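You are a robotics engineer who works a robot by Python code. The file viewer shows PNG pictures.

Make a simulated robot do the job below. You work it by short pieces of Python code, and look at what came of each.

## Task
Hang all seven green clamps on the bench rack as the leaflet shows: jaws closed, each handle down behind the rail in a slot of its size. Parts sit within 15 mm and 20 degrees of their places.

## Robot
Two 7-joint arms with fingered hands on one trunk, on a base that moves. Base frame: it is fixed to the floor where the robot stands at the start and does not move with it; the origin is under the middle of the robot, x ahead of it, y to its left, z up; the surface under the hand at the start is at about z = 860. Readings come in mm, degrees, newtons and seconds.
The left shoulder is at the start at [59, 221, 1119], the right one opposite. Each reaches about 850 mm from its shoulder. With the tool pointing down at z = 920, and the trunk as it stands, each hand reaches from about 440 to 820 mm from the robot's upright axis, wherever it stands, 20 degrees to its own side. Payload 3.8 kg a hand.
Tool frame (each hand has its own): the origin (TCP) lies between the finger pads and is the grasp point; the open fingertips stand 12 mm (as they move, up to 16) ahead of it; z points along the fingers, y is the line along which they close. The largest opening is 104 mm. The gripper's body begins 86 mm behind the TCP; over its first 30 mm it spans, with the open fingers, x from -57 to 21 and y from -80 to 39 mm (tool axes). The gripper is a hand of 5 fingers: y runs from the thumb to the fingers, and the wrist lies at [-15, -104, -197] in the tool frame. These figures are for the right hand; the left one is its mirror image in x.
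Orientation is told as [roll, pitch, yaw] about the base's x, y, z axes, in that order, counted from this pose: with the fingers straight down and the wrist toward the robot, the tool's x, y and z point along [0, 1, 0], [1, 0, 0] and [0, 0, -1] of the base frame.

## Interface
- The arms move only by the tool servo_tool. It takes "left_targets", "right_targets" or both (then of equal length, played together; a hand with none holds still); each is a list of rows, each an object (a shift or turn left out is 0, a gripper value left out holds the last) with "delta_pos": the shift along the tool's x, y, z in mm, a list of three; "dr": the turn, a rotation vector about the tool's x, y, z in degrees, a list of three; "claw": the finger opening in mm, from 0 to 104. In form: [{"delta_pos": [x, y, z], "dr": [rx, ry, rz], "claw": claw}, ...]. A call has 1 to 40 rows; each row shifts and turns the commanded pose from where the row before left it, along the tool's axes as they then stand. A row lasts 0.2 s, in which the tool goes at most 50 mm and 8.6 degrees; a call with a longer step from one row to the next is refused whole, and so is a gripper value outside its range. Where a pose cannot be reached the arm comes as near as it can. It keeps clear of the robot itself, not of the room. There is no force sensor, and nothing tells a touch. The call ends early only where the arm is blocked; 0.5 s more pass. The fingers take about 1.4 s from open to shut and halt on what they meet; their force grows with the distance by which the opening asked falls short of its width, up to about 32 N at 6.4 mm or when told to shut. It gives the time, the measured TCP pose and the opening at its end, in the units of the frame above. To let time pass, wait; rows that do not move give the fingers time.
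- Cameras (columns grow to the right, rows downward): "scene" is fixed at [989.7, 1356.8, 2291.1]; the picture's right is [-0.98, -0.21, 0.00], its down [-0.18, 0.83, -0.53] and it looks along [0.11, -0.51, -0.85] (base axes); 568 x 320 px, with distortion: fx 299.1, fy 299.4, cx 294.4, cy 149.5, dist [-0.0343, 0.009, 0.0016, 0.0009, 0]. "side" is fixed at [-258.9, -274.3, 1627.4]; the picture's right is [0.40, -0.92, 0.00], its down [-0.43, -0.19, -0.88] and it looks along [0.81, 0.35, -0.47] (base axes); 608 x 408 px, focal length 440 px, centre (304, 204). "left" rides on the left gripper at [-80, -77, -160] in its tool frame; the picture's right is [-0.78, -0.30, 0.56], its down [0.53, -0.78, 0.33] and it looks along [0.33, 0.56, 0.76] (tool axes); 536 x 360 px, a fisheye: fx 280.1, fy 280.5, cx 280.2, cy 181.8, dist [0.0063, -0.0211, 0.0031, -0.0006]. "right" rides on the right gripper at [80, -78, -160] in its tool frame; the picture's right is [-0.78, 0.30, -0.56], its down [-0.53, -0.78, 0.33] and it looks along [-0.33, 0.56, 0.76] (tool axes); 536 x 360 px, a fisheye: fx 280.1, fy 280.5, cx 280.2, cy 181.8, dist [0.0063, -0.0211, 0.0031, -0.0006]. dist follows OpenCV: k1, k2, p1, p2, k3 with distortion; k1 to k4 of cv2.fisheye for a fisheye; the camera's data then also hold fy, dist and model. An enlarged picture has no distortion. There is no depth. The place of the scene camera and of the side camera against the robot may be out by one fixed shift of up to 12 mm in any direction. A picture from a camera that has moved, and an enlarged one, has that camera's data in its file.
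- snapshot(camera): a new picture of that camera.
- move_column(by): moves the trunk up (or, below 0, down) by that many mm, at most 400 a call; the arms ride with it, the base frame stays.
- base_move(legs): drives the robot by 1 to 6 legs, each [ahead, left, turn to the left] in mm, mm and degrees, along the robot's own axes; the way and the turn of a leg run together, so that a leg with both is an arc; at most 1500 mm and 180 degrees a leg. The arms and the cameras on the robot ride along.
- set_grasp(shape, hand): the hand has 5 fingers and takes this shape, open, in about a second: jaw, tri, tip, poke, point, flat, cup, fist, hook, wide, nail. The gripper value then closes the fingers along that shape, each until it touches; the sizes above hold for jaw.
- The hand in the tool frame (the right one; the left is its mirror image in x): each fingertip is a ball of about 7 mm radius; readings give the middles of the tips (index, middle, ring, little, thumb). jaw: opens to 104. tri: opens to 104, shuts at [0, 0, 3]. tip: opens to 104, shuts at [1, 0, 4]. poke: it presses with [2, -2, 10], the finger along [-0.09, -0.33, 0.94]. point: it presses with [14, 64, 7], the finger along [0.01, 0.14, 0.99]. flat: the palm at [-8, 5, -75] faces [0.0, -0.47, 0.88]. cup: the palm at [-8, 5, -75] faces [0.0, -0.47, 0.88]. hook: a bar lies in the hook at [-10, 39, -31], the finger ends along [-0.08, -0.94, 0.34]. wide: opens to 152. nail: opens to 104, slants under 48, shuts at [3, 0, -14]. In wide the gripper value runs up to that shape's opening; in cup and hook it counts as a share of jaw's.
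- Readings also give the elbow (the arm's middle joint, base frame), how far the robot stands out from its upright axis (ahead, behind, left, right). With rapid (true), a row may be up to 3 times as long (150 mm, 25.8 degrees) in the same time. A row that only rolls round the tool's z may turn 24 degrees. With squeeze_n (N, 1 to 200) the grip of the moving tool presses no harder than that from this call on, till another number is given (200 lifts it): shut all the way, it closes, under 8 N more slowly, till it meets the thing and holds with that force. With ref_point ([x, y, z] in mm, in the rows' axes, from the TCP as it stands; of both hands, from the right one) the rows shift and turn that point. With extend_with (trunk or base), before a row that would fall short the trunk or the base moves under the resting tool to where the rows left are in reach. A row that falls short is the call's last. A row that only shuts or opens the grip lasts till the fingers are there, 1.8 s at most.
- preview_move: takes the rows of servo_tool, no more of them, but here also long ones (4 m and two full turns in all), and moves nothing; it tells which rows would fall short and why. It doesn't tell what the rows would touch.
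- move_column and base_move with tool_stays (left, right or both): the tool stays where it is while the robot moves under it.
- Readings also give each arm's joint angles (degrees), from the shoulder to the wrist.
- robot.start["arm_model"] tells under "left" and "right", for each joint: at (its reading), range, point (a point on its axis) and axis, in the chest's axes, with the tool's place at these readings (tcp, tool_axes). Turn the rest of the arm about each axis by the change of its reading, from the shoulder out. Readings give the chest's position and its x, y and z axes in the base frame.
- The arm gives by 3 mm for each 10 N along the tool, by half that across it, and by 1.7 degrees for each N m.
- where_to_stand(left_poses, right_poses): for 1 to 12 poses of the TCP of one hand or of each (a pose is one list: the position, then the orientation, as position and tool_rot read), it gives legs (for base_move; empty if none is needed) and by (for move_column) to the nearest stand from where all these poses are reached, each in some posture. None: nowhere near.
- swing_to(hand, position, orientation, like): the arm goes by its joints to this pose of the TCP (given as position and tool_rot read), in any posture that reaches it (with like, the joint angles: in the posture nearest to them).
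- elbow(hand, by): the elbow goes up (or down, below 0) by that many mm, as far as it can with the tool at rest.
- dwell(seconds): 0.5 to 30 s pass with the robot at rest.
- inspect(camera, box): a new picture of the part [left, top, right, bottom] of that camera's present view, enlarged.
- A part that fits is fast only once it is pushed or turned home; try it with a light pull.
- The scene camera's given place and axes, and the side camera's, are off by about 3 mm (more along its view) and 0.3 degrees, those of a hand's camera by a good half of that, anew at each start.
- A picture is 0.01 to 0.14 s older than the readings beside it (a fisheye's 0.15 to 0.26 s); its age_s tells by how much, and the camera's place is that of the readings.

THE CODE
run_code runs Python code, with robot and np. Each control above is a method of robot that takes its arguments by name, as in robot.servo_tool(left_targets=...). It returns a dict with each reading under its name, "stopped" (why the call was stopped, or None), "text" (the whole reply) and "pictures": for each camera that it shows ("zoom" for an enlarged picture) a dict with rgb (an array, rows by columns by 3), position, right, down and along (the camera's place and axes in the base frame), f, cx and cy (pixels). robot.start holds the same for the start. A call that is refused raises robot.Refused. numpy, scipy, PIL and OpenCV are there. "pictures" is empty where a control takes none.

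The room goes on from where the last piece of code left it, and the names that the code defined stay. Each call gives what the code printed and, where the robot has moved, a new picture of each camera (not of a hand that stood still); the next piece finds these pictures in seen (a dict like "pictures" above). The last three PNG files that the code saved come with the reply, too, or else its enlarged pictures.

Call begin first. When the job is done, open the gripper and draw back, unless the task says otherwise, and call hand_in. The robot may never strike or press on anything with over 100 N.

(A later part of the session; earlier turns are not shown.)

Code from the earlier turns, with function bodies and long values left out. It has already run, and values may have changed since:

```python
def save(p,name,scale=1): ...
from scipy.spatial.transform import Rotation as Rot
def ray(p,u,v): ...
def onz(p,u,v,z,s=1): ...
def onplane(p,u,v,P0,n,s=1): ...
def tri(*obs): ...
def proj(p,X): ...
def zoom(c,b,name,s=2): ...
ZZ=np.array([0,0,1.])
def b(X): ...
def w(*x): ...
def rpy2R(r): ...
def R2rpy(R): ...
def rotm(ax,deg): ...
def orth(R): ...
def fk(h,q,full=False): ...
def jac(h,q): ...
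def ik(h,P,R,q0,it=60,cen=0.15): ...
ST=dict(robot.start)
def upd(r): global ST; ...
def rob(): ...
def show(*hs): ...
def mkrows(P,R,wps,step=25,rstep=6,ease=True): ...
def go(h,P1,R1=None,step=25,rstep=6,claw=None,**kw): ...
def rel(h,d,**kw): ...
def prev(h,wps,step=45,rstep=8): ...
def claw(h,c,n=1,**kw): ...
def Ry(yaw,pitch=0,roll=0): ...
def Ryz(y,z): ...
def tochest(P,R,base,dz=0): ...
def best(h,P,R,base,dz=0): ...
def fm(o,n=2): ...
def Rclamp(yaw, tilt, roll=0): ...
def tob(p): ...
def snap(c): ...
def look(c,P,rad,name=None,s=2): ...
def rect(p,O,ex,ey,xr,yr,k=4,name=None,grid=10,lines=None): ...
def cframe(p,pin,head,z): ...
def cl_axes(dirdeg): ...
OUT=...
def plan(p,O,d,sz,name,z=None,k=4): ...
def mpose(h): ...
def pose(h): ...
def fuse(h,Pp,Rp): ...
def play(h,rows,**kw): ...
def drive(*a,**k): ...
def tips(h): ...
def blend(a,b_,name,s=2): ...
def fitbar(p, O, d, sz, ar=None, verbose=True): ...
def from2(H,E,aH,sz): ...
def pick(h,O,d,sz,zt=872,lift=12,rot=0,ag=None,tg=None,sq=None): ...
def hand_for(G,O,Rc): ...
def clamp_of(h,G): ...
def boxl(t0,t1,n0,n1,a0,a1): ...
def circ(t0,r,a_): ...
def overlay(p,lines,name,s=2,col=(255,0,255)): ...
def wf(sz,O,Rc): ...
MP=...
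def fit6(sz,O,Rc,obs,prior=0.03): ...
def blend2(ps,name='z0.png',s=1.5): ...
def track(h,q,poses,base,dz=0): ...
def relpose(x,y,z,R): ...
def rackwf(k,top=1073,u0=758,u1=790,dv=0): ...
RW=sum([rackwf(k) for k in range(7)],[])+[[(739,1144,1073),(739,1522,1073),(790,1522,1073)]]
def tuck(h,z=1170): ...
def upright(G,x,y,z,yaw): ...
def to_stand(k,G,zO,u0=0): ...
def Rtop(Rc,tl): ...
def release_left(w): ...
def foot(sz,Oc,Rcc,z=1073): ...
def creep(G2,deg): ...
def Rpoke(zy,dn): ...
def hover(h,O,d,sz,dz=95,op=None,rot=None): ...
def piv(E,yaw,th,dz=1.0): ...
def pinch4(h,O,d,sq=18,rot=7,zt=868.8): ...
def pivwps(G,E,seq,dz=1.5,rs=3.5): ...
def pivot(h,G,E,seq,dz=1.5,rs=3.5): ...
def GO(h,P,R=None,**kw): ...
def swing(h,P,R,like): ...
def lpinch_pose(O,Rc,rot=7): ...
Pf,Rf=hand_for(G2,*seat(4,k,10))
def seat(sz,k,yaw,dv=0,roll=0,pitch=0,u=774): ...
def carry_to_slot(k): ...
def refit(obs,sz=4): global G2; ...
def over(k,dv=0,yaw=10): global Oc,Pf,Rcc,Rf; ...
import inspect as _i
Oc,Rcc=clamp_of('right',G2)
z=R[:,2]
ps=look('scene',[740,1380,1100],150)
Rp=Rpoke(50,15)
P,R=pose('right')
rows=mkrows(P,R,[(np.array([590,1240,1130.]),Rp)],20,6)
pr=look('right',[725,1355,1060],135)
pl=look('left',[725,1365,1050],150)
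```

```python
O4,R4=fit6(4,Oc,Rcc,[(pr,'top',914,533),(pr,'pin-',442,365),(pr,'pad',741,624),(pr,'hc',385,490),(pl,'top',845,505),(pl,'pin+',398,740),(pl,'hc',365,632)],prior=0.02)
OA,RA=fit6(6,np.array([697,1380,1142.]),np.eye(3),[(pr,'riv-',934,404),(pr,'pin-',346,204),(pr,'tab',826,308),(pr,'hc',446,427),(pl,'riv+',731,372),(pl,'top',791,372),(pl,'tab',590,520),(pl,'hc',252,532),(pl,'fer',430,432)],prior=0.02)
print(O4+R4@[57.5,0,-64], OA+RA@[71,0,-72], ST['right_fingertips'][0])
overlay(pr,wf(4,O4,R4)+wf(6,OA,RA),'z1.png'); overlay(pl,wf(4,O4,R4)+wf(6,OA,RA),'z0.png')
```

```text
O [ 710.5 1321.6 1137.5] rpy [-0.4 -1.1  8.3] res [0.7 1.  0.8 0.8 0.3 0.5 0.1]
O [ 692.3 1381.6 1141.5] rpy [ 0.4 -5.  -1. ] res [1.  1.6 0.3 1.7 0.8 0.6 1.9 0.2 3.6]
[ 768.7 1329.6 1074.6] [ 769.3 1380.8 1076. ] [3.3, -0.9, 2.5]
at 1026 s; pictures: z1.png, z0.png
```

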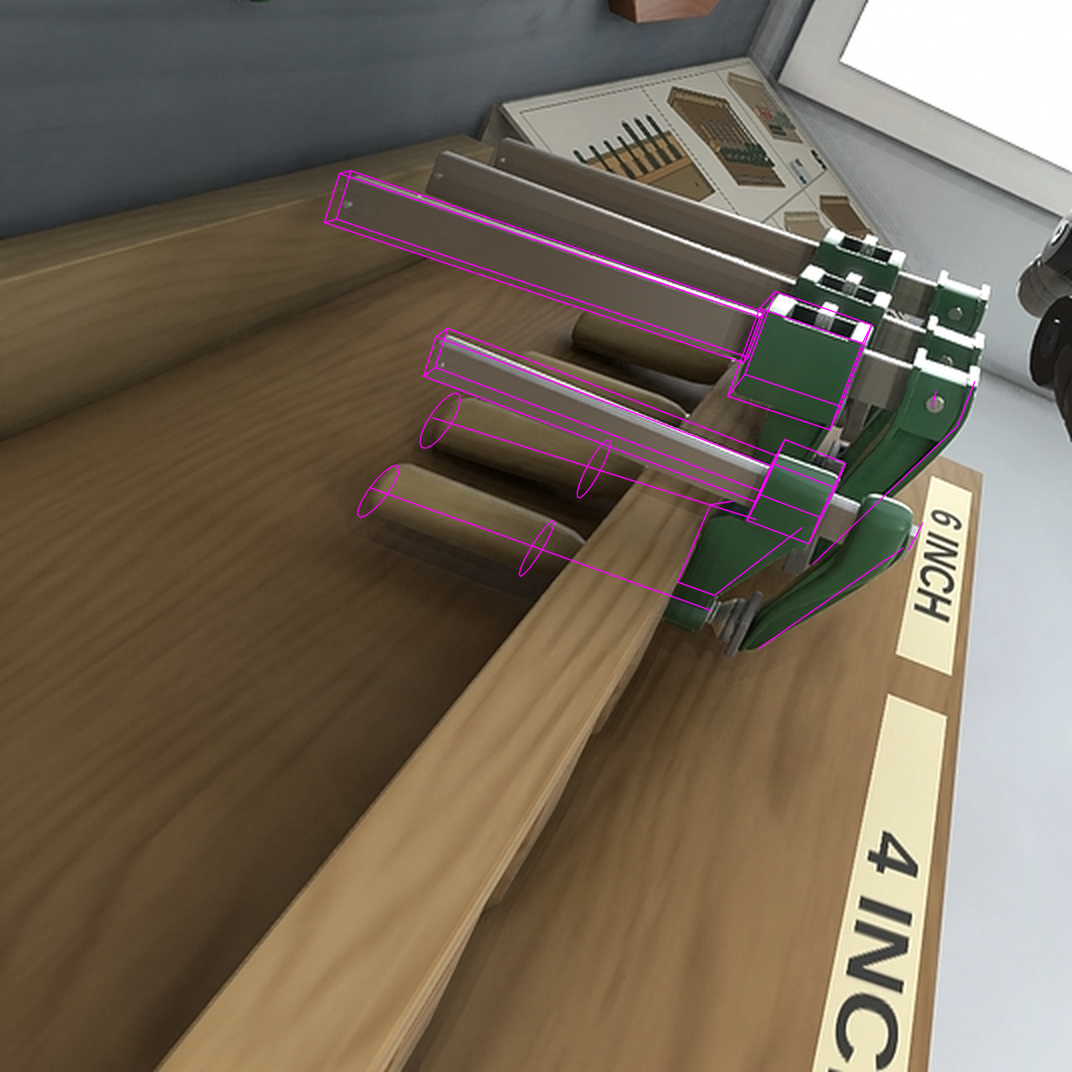

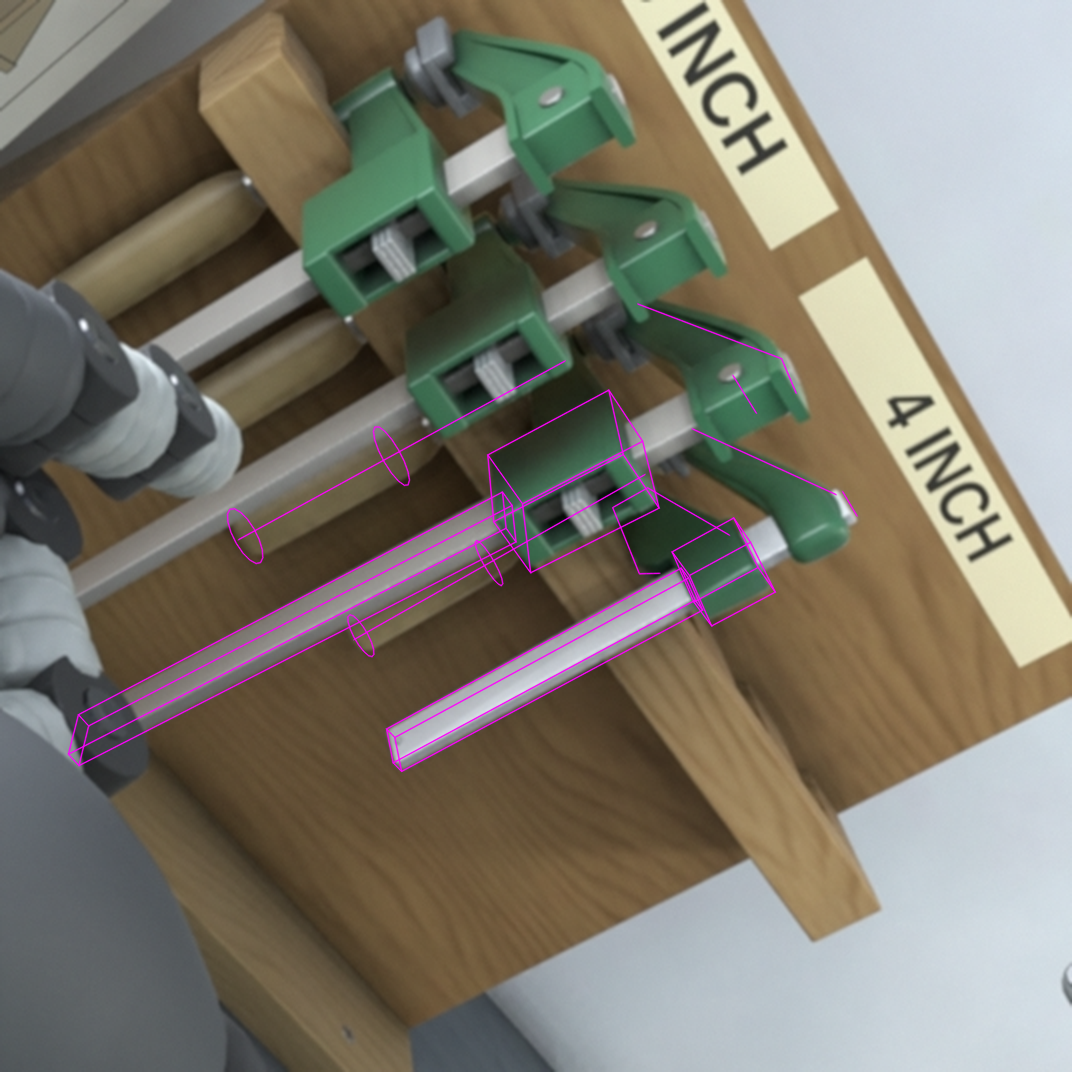

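```python
tipr=np.array(ST['right_fingertips'][0]); Cp=O4+R4@[-2,-14,-44]; print(Cp)
def tipto(X,**k): GO('right',np.array(X)-Rp@tipr,Rp,**k)
tipto(Cp+[-60,-30,10],step=15); tipto(Cp+[0,-10,0],step=8); upd(robot.dwell(seconds=0.5))
pl=look('left',Cp+[0,10,0],70); overlay(pl,wf(4,O4,R4),'z2.png')
tipto(Cp+[-1,10,0],step=2); upd(robot.dwell(seconds=0.5)); print(ST['right_fingertips'][0])
tipto(Cp+[-3,-8,0],step=4); tipto(Cp+[-70,-45,15],step=12); upd(robot.dwell(seconds=0.5))
pr=look('right',[735,1335,1060],110); overlay(pr,wf(4,O4,R4),'z1.png')
pl=look('left',[735,1335,1060],110); overlay(pl,wf(4,O4,R4),'z0.png')
```

```text
[ 711.5 1307.3 1093.6]
  off by [-5.7 -2.9  2.3]
  off by [ -2.8 -15.2   4.6]
Traceback (most recent call last):
  File "code153", line 5, in <module>
    tipto(Cp+[-1,10,0],step=2); upd(robot.dwell(seconds=0.5)); print(ST['right_fingertips'][0])
    ~~~~~^^^^^^^^^^^^^^^^^^^^^
  File "code153", line 2, in tipto
    def tipto(X,**k): GO('right',np.array(X)-Rp@tipr,Rp,**k)
                      ~~^^^^^^^^^^^^^^^^^^^^^^^^^^^^^^^^^^^^
  File "code128", line 2, in GO
    if not go(h,P,R,**kw): raise RuntimeError('fell short')
                           ^^^^^^^^^^^^^^^^^^^^^^^^^^^^^^^^
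RuntimeError: fell short
at 1032 s; pictures: scene, right, side, z2.png
```

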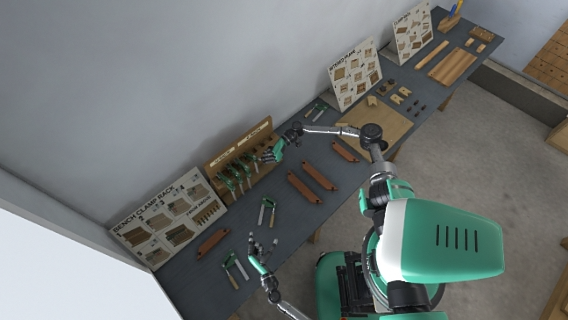

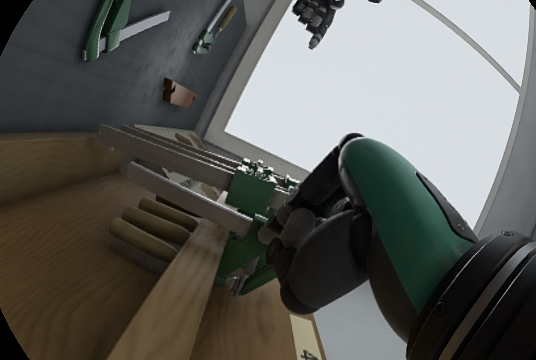

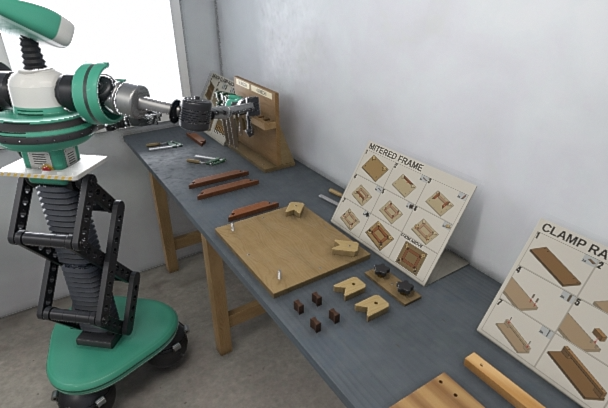

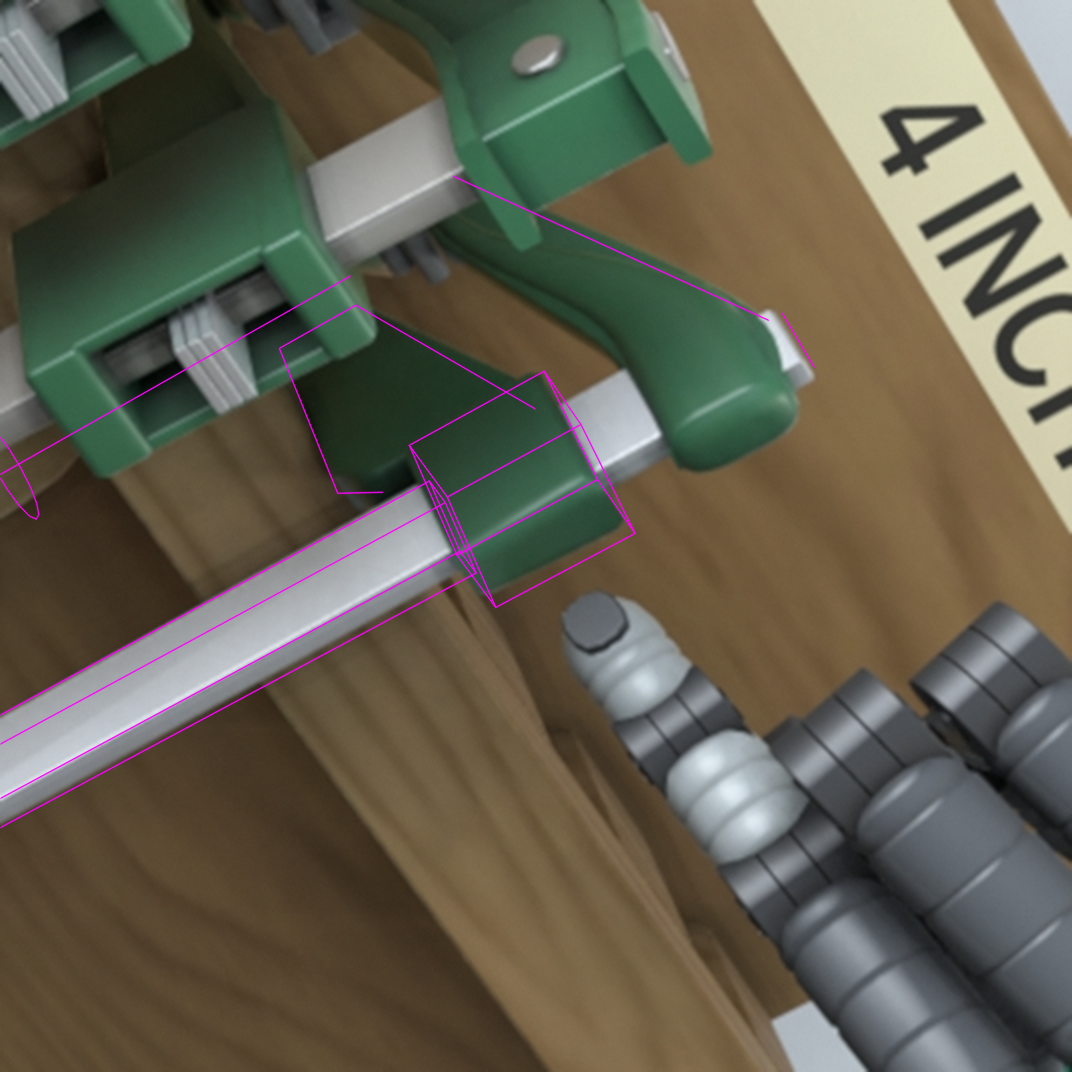

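```python
show(); print([ (j['range']) for j in robot.start['arm_model']['right']['joints']] if 'joints' in robot.start['arm_model']['right'] else robot.start['arm_model']['right'])
print(ST.get('text','')[:600])
```

```text
t 1031.9 robot [  -2.7 1263.1   48. ] chest [ -13.7 1246.5 1276.5] travel [-349.0, 107.0] out [549.0, 384.0, 331.0, 666.0]
left [ 429.7 1523.1 1069.7] rpy [-94.9  -0.   30.1] gap 93.5 q [ 28.  11. -39.  82. 112. -34.   9.] elbow [ -80. 1561. 1028.]
right [ 706.  1301.4 1102. ] rpy [-74.   -0.4 139.8] gap 0.1 q [ 141.  102. -147.   84.  163.  -52. -172.] elbow [ 384.  930. 1225.]
{'at': [43.55, 64.09, 19.64, 113.89, 70.96, -113.72, 14.55], 'range': [[-66.0, 170.0], [-23.0, 147.0], [-147.0, 147.0], [2.0, 144.0], [-164.0, 164.0], [-115.0, 115.0], [-172.0, 172.0]], 'point': [[39.7, -151.9, 0.2], [39.6, -221.0, 0.2], [66.0, -299.8, -27.5], [141.6, -488.0, -66.5], [188.1, -489.9, 32.1], [257.6, -438.6, 237.7], [297.8, -438.6, 200.2]], 'axis': [[0.0, -1.0, 0.0001], [-0.7245, -0.0001, -0.6892], [0.3011, -0.8995, -0.3165], [-0.8274, -0.4115, 0.3822], [0.3115, 0.23, 0.922], [0.1718, -0.9679, 0.1834], [0.7303, 0.0002, -0.6832]], 'slides': [False, False, False, False, False, False, False], 'tcp': [394.4, -423.6, 61.4], 'tool_axes': [[-0.0002, 1.0, 0.0001], [0.9851, 0.0001, 0.1721], [0.1721, 0.0001, -0.9851]]}
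t: 1031.9
left_position: [1191.3, 1042.0, 1069.3]
left_tool_rot: [-94.8, -0.3, -2.8]
left_finger_gap: 93.5
left_shape: tip
left_fingertips: [[-0.4, 52.7, 4.1], [9.0, -4.0, -46.8], [24.9, -7.2, -55.3], [36.2, -8.9, -62.6], [0.6, -54.1, 2.8]]
left_joint angles: [28.5, 10.7, -39.2, 81.9, 111.8, -34.4, 8.7]
left_elbow: [785.3, 1352.0, 1028.0]
right_position: [1302.1, 704.7, 1102.0]
right_tool_rot: [-74.0, -0.4, 106.7]
right_finger_gap: 0.1
right_shape: poke
right_fingertips: [[3.3, -0.9, 2.5], [-8.7, -3.4, -47.3], [-25.5, -6.3, -56.1], [-36.4, -8.8, -62.4], [6.2, -4.0, -41.4]]
right_joint angles:
at 1032 s; pictures: none, as the robot has not moved
```

```python
P,R=pose('right'); GO('right',P+[-60,-50,20],R,step=10); GO('right',[500,1130,1200],Rp,step=25); show()
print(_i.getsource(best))
```

```text
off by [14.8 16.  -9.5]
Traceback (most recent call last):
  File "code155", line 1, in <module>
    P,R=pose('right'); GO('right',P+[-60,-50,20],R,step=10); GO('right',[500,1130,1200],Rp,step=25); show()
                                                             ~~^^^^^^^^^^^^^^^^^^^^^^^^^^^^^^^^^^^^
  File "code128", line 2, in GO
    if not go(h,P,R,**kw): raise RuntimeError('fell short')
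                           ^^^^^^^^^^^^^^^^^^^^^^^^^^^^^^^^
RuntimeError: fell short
at 1037 s; pictures: scene, right, side
```

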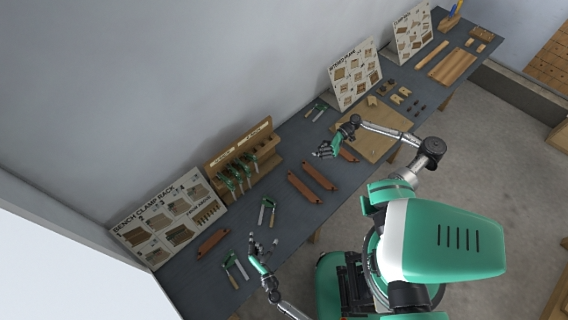

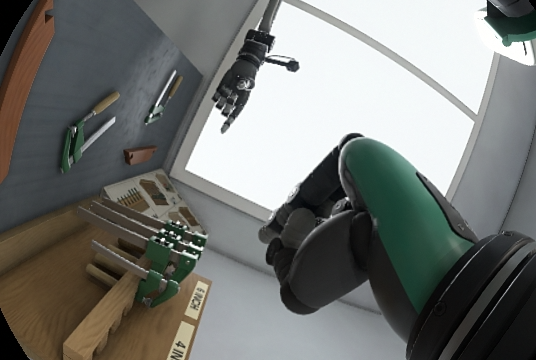

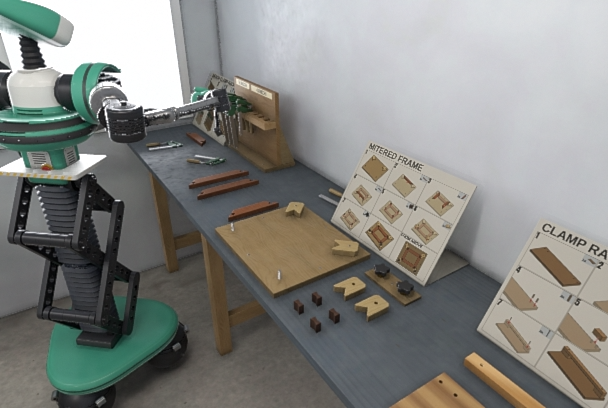

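```python
show()
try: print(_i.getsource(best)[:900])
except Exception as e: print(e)
print([k for k in ST.keys()])
print({k:ST[k] for k in ST if 'chest' in k})
```

```text
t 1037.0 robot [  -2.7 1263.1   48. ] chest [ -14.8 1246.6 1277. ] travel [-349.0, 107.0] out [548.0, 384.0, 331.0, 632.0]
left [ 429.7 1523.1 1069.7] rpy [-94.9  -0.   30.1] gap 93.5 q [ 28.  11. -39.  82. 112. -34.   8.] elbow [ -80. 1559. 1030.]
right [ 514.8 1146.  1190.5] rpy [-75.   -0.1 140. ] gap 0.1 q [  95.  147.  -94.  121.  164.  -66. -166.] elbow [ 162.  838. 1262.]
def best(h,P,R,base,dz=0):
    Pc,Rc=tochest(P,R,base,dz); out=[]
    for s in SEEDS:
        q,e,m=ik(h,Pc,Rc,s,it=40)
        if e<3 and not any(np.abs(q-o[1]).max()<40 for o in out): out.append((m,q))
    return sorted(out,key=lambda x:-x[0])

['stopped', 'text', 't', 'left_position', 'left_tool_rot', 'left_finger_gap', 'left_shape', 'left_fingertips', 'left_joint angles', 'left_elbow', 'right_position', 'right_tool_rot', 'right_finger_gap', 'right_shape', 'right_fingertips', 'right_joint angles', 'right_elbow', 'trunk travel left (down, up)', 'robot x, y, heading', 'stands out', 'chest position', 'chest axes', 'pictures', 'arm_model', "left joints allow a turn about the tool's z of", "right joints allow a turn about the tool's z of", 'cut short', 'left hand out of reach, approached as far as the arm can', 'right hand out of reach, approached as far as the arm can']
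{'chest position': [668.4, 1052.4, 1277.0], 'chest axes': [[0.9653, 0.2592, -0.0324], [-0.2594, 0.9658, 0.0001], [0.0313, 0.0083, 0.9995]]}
at 1037 s; pictures: none, as the robot has not moved
```

```python
for X in (Cp+[0,10,0],np.array([520,1180,1190.])):
    print(X); 
    for m,q in best('right',X,Rp,rob()): print(round(m),np.round(q))
```

```text
[ 711.5 1317.3 1093.6]
41 [  4.  45.  29.  80. -72.  74.  31.]
41 [-25.  81.  12.  80. -11.  51.   2.]
25 [  11.   36.   35.   80.   96.  -83. -147.]
[ 520. 1180. 1190.]
21 [-33.  28.  74. 123. -58.  86.  50.]
21 [ -23.   26.   74.  123.  117.  -93. -126.]
at 1037 s; pictures: none, as the robot has not moved
```

```python
r=swing('right',[530,1170,1190],Rp,[-33,28,74,123,-58,86,50]); print(r['stopped']); show()
```

```text
None
t 1041.6 robot [  -2.7 1263.    48. ] chest [ -15.1 1246.8 1277.8] travel [-349.0, 107.0] out [548.0, 384.0, 331.0, 628.0]
left [ 429.7 1523.1 1069.7] rpy [-94.9  -0.   30.1] gap 93.5 q [ 28.  11. -39.  82. 112. -34.   8.] elbow [ -77. 1563. 1028.]
right [ 528.9 1170.3 1189.7] rpy [-74.7   0.2 140. ] gap 0.1 q [ 45. 144. -82. 121.  27.  65. -25.] elbow [ 223.  890. 1439.]
at 1042 s; pictures: scene, right, side
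```

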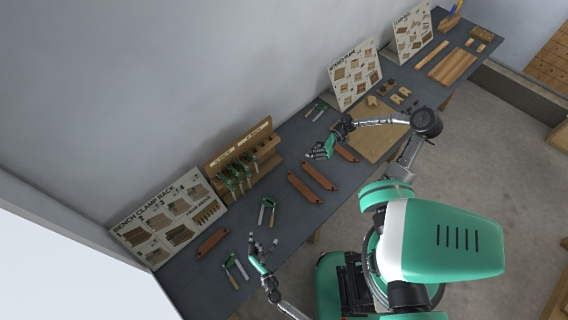

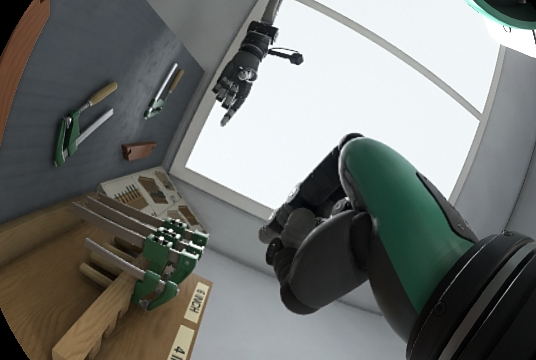

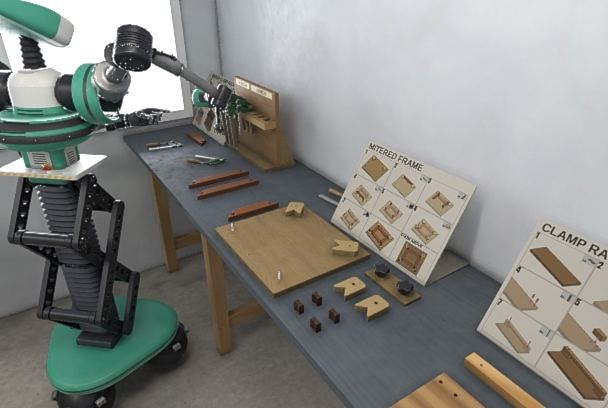

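```python
tipto(Cp+[-60,-40,15],step=20); show(); tipto(Cp+[0,-10,0],step=8); upd(robot.dwell(seconds=0.5)); show()
tipto(Cp+[-1,11,0],step=2); upd(robot.dwell(seconds=0.5)); print(ST['right_fingertips'][0],pose('right')[0]+Rp@tipr-Cp)
pl=look('left',Cp+[0,10,0],70); overlay(pl,wf(4,O4,R4),'z2.png')
tipto(Cp+[-3,-8,0],step=4); tipto(Cp+[-90,-55,25],step=12); upd(robot.dwell(seconds=0.5))
pr=look('right',[735,1335,1060],110); overlay(pr,wf(4,O4,R4),'z1.png')
pl=look('left',[735,1335,1060],110); overlay(pl,wf(4,O4,R4),'z0.png')
```

```text
t 1044.1 robot [  -2.7 1263.1   48. ] chest [ -15.  1246.7 1277.8] travel [-349.0, 107.0] out [548.0, 384.0, 331.0, 653.0]
left [ 429.7 1523.1 1069.7] rpy [-94.9  -0.   30.1] gap 93.5 q [ 28.  11. -39.  82. 112. -34.   8.] elbow [ -77. 1563. 1028.]
right [ 649.9 1266.7 1112.4] rpy [-75.5  -0.3 139.8] gap 0.1 q [ 40. 110. -70.  98.  24.  52. -22.] elbow [ 364.  911. 1342.]
t 1047.1 robot [  -2.7 1263.1   48. ] chest [ -15.1 1246.7 1277.8] travel [-349.0, 107.0] out [548.0, 384.0, 331.0, 673.0]
left [ 429.7 1523.1 1069.7] rpy [-94.9  -0.   30.1] gap 93.5 q [ 28.  11. -39.  82. 112. -34.   8.] elbow [ -77. 1563. 1028.]
right [ 710.2 1297.  1097.7] rpy [-74.9   0.  140. ] gap 0.1 q [ 37.  96. -60.  82.  11.  52. -11.] elbow [ 401.  944. 1288.]
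[2.1, 1.2, 3.4] [-1.2 10.8  0.2]
at 1056 s; pictures: scene, right, side, z2.png, z1.png, z0.png
```

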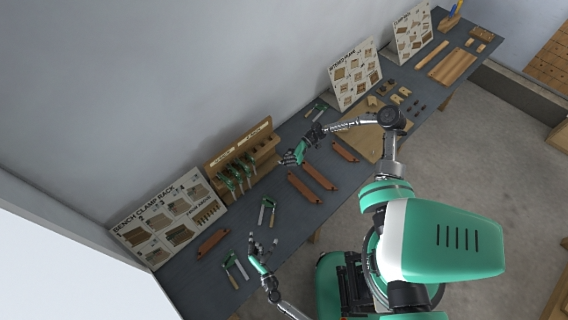

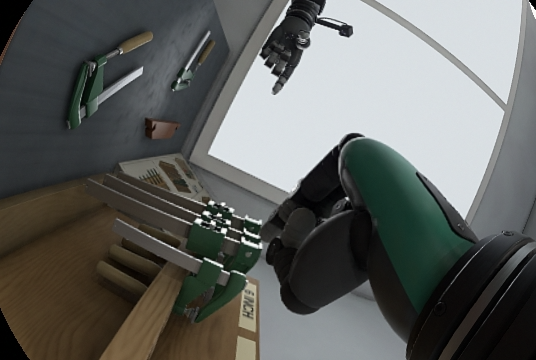

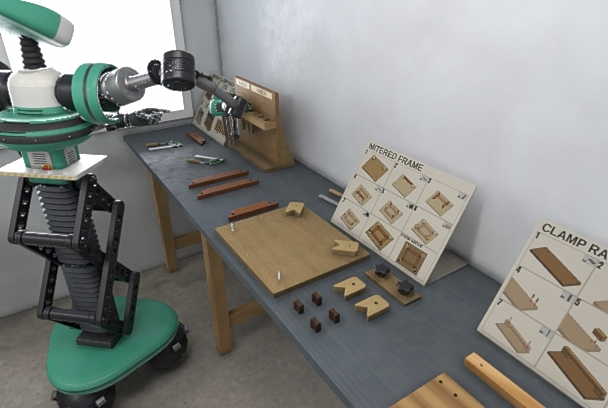

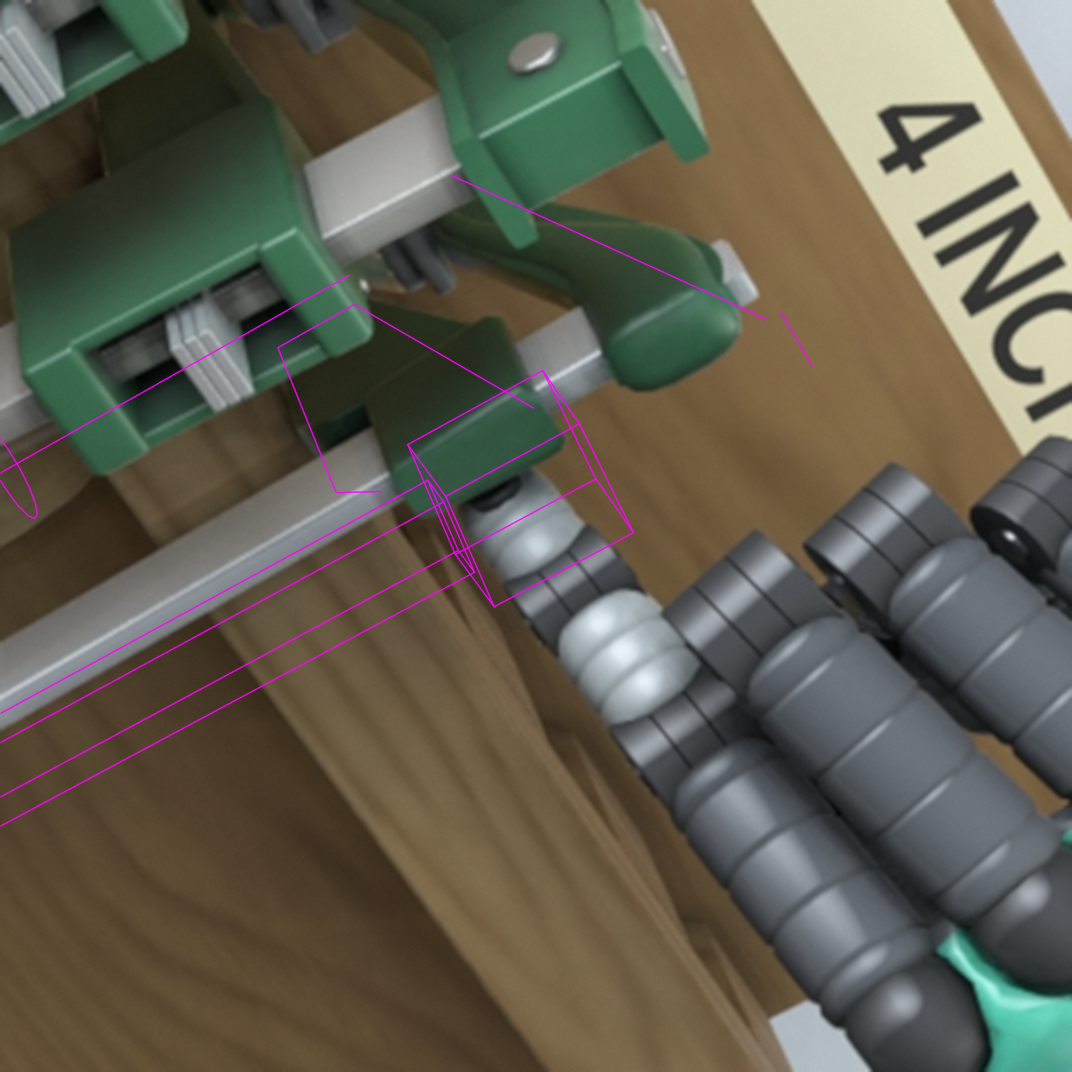

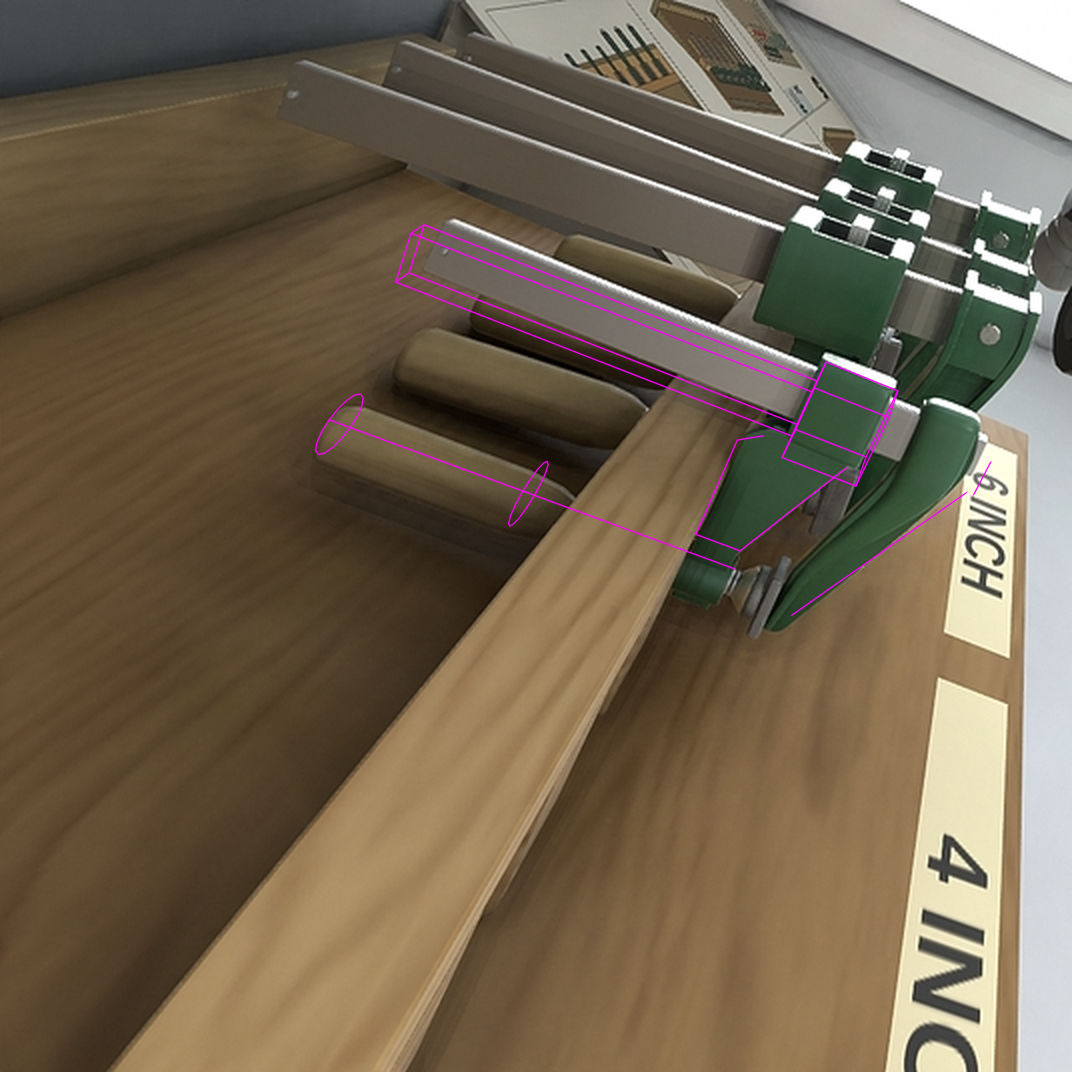

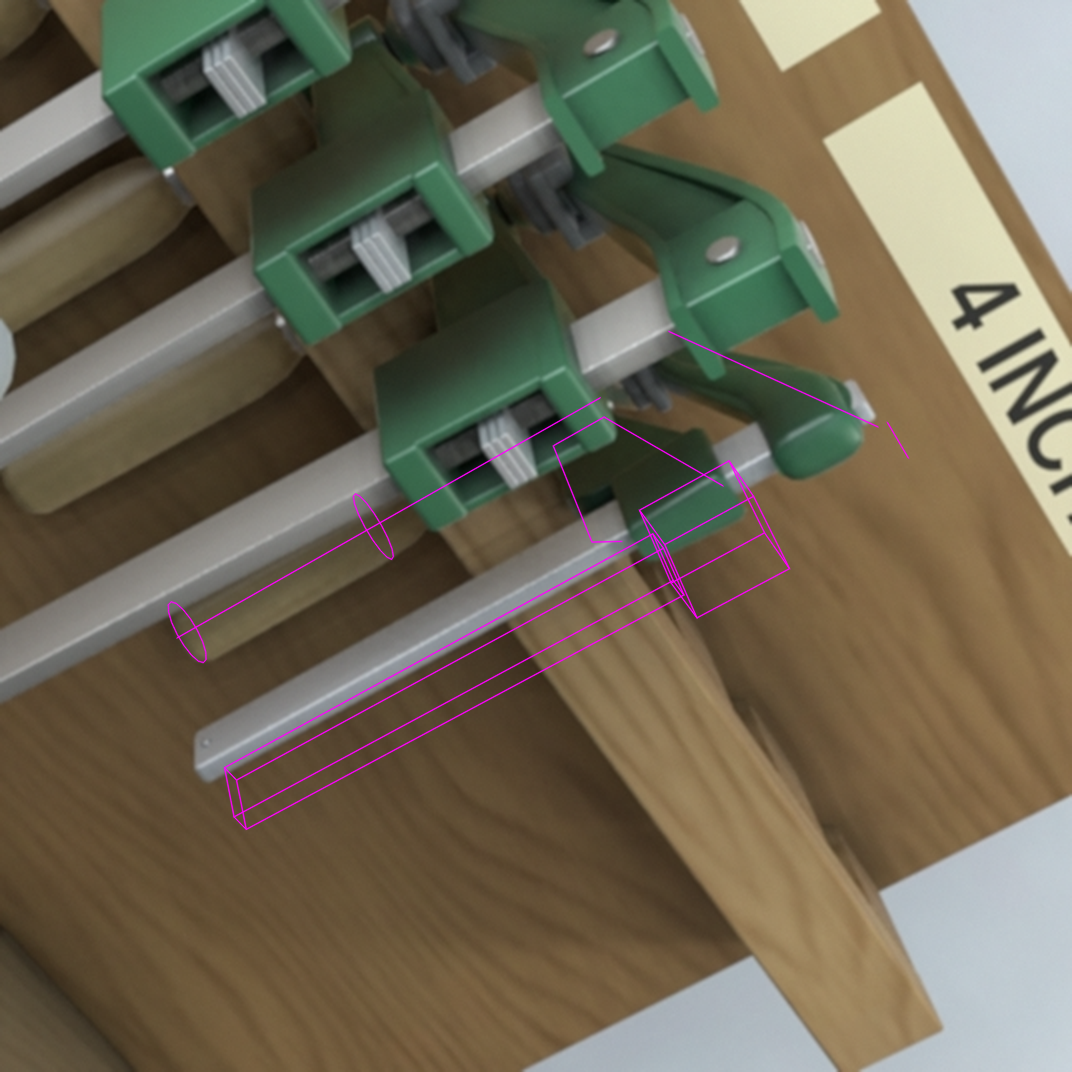

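```python
O4,R4=fit6(4,O4,R4,[(pr,'top',980,452),(pr,'pin-',444,252),(pr,'pad',768,597),(pr,'hc',335,436),(pl,'top',861,402),(pl,'pin+',206,742),(pl,'hc',198,634)],prior=0.02)
print(O4+R4@[57.5,0,-64]); HUNG={3:(O4,R4),2:(OA,RA)}
GO('right',[540,1230,1220],Ry(100,0,-20),step=25); show()
upd(robot.set_grasp(shape='jaw',hand='right'))
Pk,Rk=relpose(400,-330,1250,Ry(60,-10))
r=swing('right',Pk,Rk,[38,78,-16,104,112,-67,-44]); print(r['stopped']); show()
ps=look('scene',[600,1500,866],330); save(ps,'z2.png')
```

```text
O [ 710.7 1333.3 1136.7] rpy [ 0.3 -1.7 -7.7] res [0.6 0.7 1.1 0.4 0.4 0.8 0.6]
[ 769.5 1325.7 1074.4]
t 1058.7 robot [  -2.7 1263.    48. ] chest [ -15.1 1246.8 1277.8] travel [-349.0, 107.0] out [548.0, 384.0, 331.0, 533.0]
left [ 429.7 1523.1 1069.7] rpy [-94.9  -0.   30.1] gap 93.5 q [ 28.  11. -39.  82. 112. -34.   8.] elbow [ -77. 1563. 1028.]
right [ 539.9 1229.9 1220. ] rpy [-20.1   0.1 100.1] gap 0.1 q [ 32. 147. -40. 122. -11.  43.  91.] elbow [ 241.  937. 1490.]
None
t 1063.4 robot [  -2.7 1263.1   48. ] chest [ -15.4 1246.6 1278.2] travel [-349.0, 107.0] out [548.0, 384.0, 331.0, 572.0]
left [ 429.7 1523.1 1069.7] rpy [-94.9  -0.   30.1] gap 93.5 q [ 28.  11. -39.  82. 112. -34.   8.] elbow [ -79. 1562. 1032.]
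right [ 508.8 1340.5 1250. ] rpy [ -0.1 -10.  107.8] gap 100.7 q [ 42.  89. -14. 105. 127. -78. -39.] elbow [ 414.  957. 1287.]
at 1063 s; pictures: scene, right, side, z2.png
```

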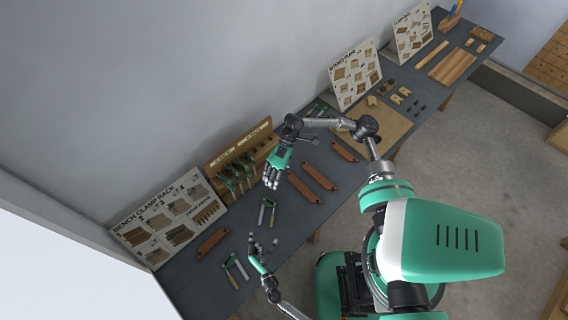

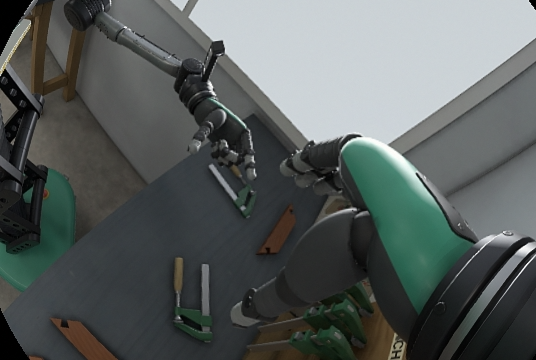

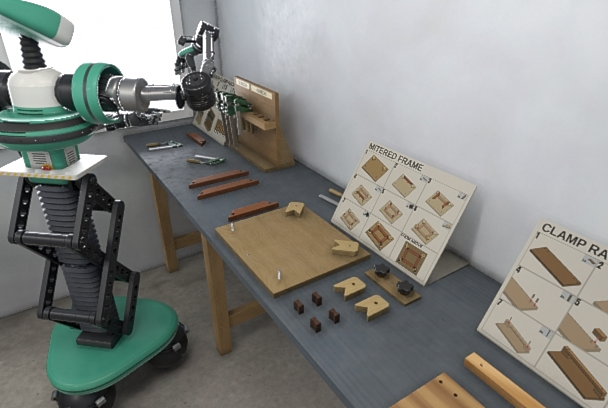

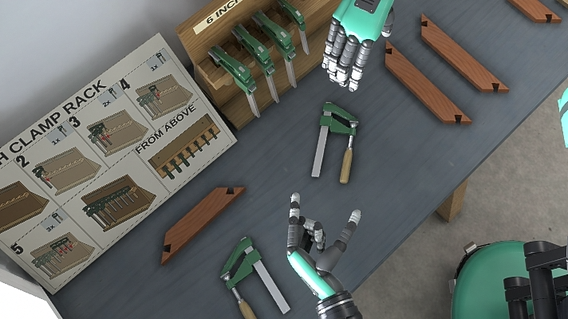

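```python
cs=b(np.array([989.7,1356.8,2291.1])) ; print(cs)
P,R=pose('left'); P=P+[0,0,60]
d=cs-P; d/=np.linalg.norm(d); x=R[:,0]*np.sign(R[:,0]@d)
ax=np.cross(x,d); Rn=Rot.from_rotvec(ax/np.linalg.norm(ax)*np.arccos(x@d)).as_matrix()@R
GO('left',P,Rn,step=15); upd(robot.set_grasp(shape='jaw',hand='left')); claw('left',13,n=3); upd(robot.dwell(seconds=0.5)); print(tips('left'))
P,R=pose('left'); ps=look('scene',P+R@[0,-10,-55],110)
L=[[P+R@[0,y,-130],P+R@[0,y,20]] for y in range(-60,61,20)]+[[P+R@[0,-60,z],P+R@[0,60,z]] for z in range(-120,21,20)]
overlay(ps,L,'z2.png',s=3)
```

```text
[  88.1 1677.1 2291.1]
gap 13.4 idx [-6.6, 14.8, 4.1] mid [11.1, 13.7, 3.4] th [-0.2, -15.1, 3.1]
at 1069 s; pictures: scene, left, side, z2.png
```

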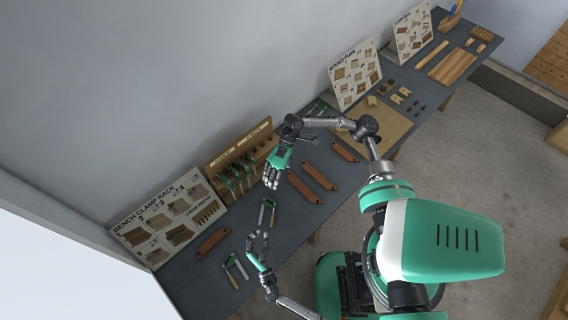

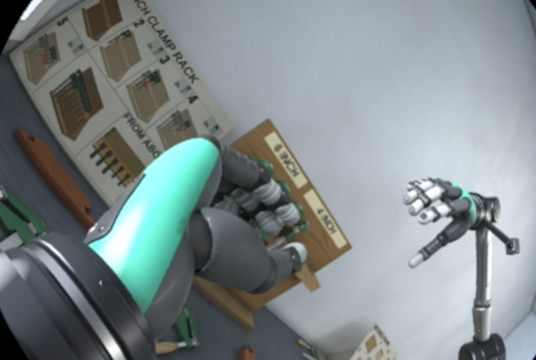

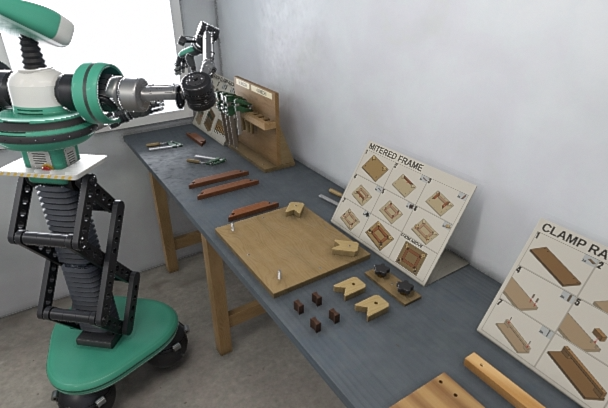

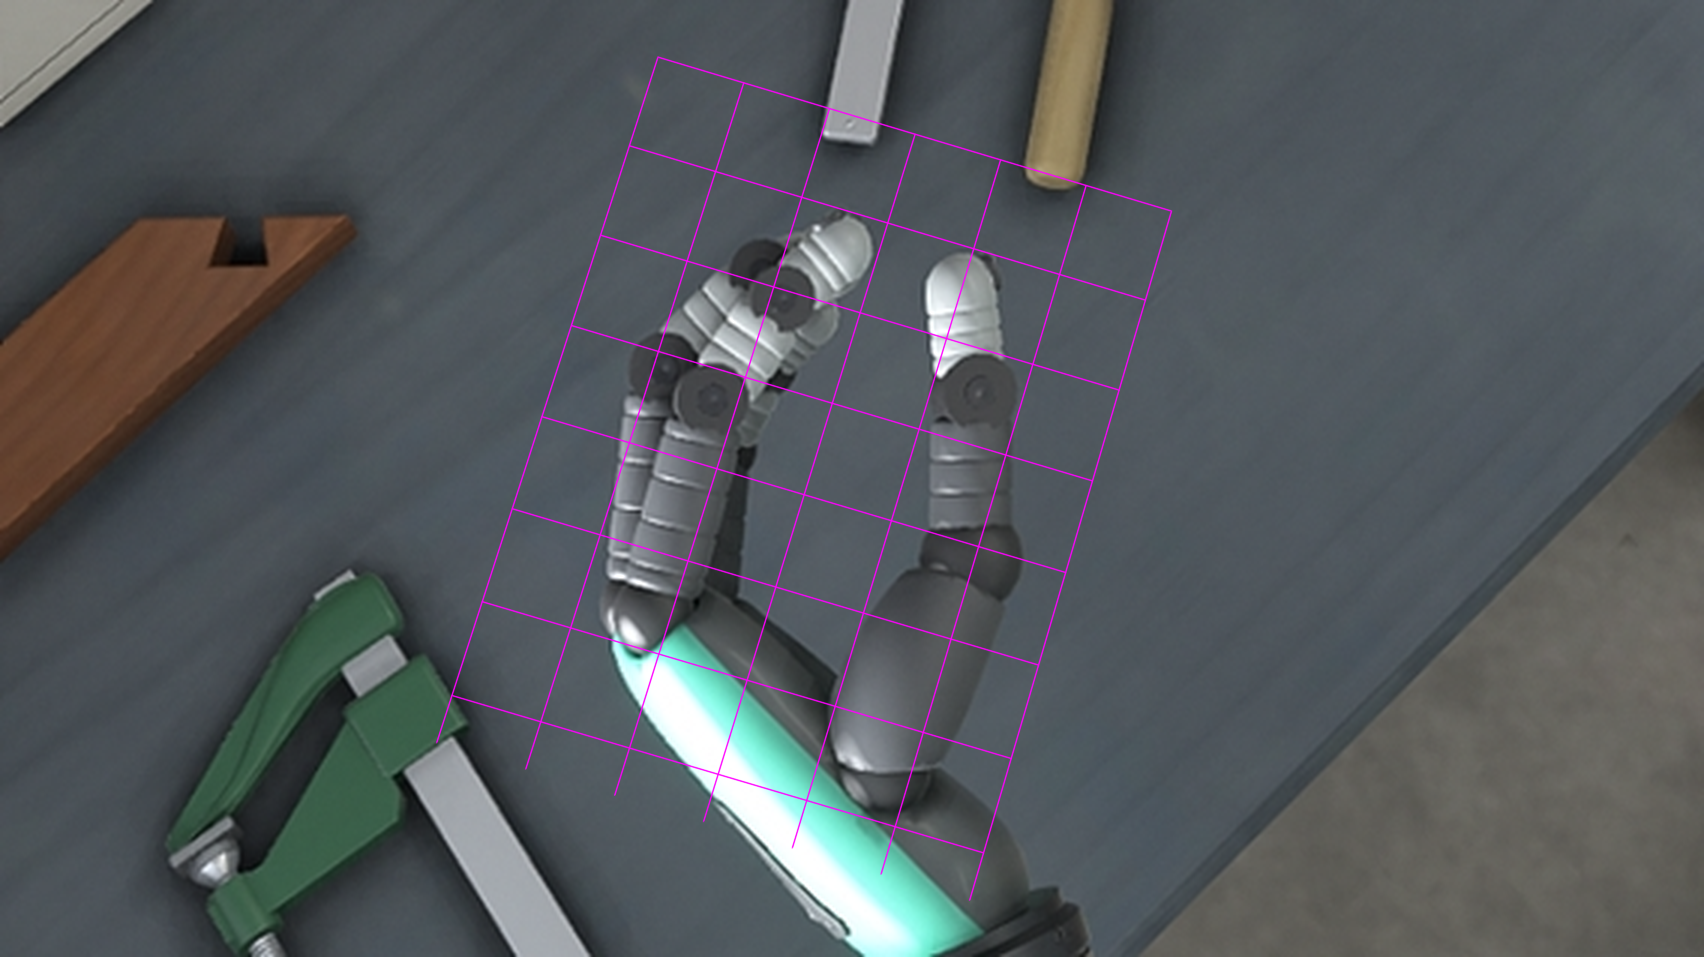

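```python
def RcL(d,s=1):
    a=np.array([np.cos(np.radians(d)),np.sin(np.radians(d)),0]); n=s*ZZ; return np.stack([np.cross(n,a),n,a],1)
def planR(p,O,Rc,name='z2.png',z=868.5):
    t,a=Rc[:,0],Rc[:,2]; o=OUT[4]; O=np.array([O[0],O[1],z])
    ln=[[(-x,y) for x,y in o['bar']],[(-57.5,-40),(-57.5,-164)],[(11.5,-31),(11.5,-53),(-12.7,-53),(-12.7,-31),(11.5,-31)],[(-65.3,-51),(-65.3,-67)]]
    return rect(p,O,-t,a,(-100,40),(-175,15),k=5,name=name,lines=ln)
def gpose(O,Rc,sgn=1,rot=7,zt=868.8):
    t,a=Rc[:,0],Rc[:,2]; PG=O-52*a+27*t; PG[2]=zt; r=np.radians(rot)
    return PG,Ryz(sgn*(t*np.cos(r)-a*np.sin(r)),-ZZ)
def hoverR(h,O,Rc,sgn=1,dz=90):
    PG,RG=gpose(O,Rc,sgn); GO(h,PG+[0,0,190],RG,step=25,claw=87); GO(h,PG+[0,0,dz],RG,step=18); upd(robot.dwell(seconds=0.5))
    p=look(h,O-75*Rc[:,2]+25*Rc[:,0],110); planR(p,O,Rc); return p
GO('left',[330,1560,1150],Ry(30,0,-95),step=25)
upd(robot.set_grasp(shape='tip',hand='right'))
O2=np.array([643,1348,866.5]); Rc2=RcL(-52,-1)
PG,RG=gpose(O2,Rc2,-1); print(PG,R2rpy(RG))
for X,Rr in ((PG,RG),(np.array([540,1370,875]),Ry(150))):
    print([(round(m),np.round(q)) for m,q in best('right',X,Rr,rob())])
GO('right',[500,1340,1120],RG,step=25)
p=hoverR('right',O2,Rc2,-1); show()
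```

```text
[ 589.7 1372.4  868.8] [ 0.  0. 31.]
[(42, array([ -1.,  22.,   6., 102.,  13., -69.,  17.])), (16, array([  30.,   70.,  -58.,  102., -148.,   50., -114.]))]
[(29, array([  37.,   52.,  -45.,   68.,  100.,  -86., -101.])), (22, array([ 30.,  46., -29.,  68., -91.,  93.,  80.]))]
t 1079.3 robot [  -2.7 1263.1   48. ] chest [ -15.5 1246.9 1279.3] travel [-349.0, 107.0] out [536.0, 384.0, 436.0, 544.0]
left [ 329.8 1559.8 1149.8] rpy [-95.   0.  30.] gap 13.4 q [ 25.  31. -34. 106. 112. -33.  26.] elbow [-175. 1607. 1051.]
right [ 589.5 1372.4  958.7] rpy [ 0.   0.  31.1] gap 83.3 q [-42. 122.  11. 112.  46. -35.  93.] elbow [ 449. 1063. 1372.]
at 1079 s; pictures: scene, right, left, side, z2.png
```

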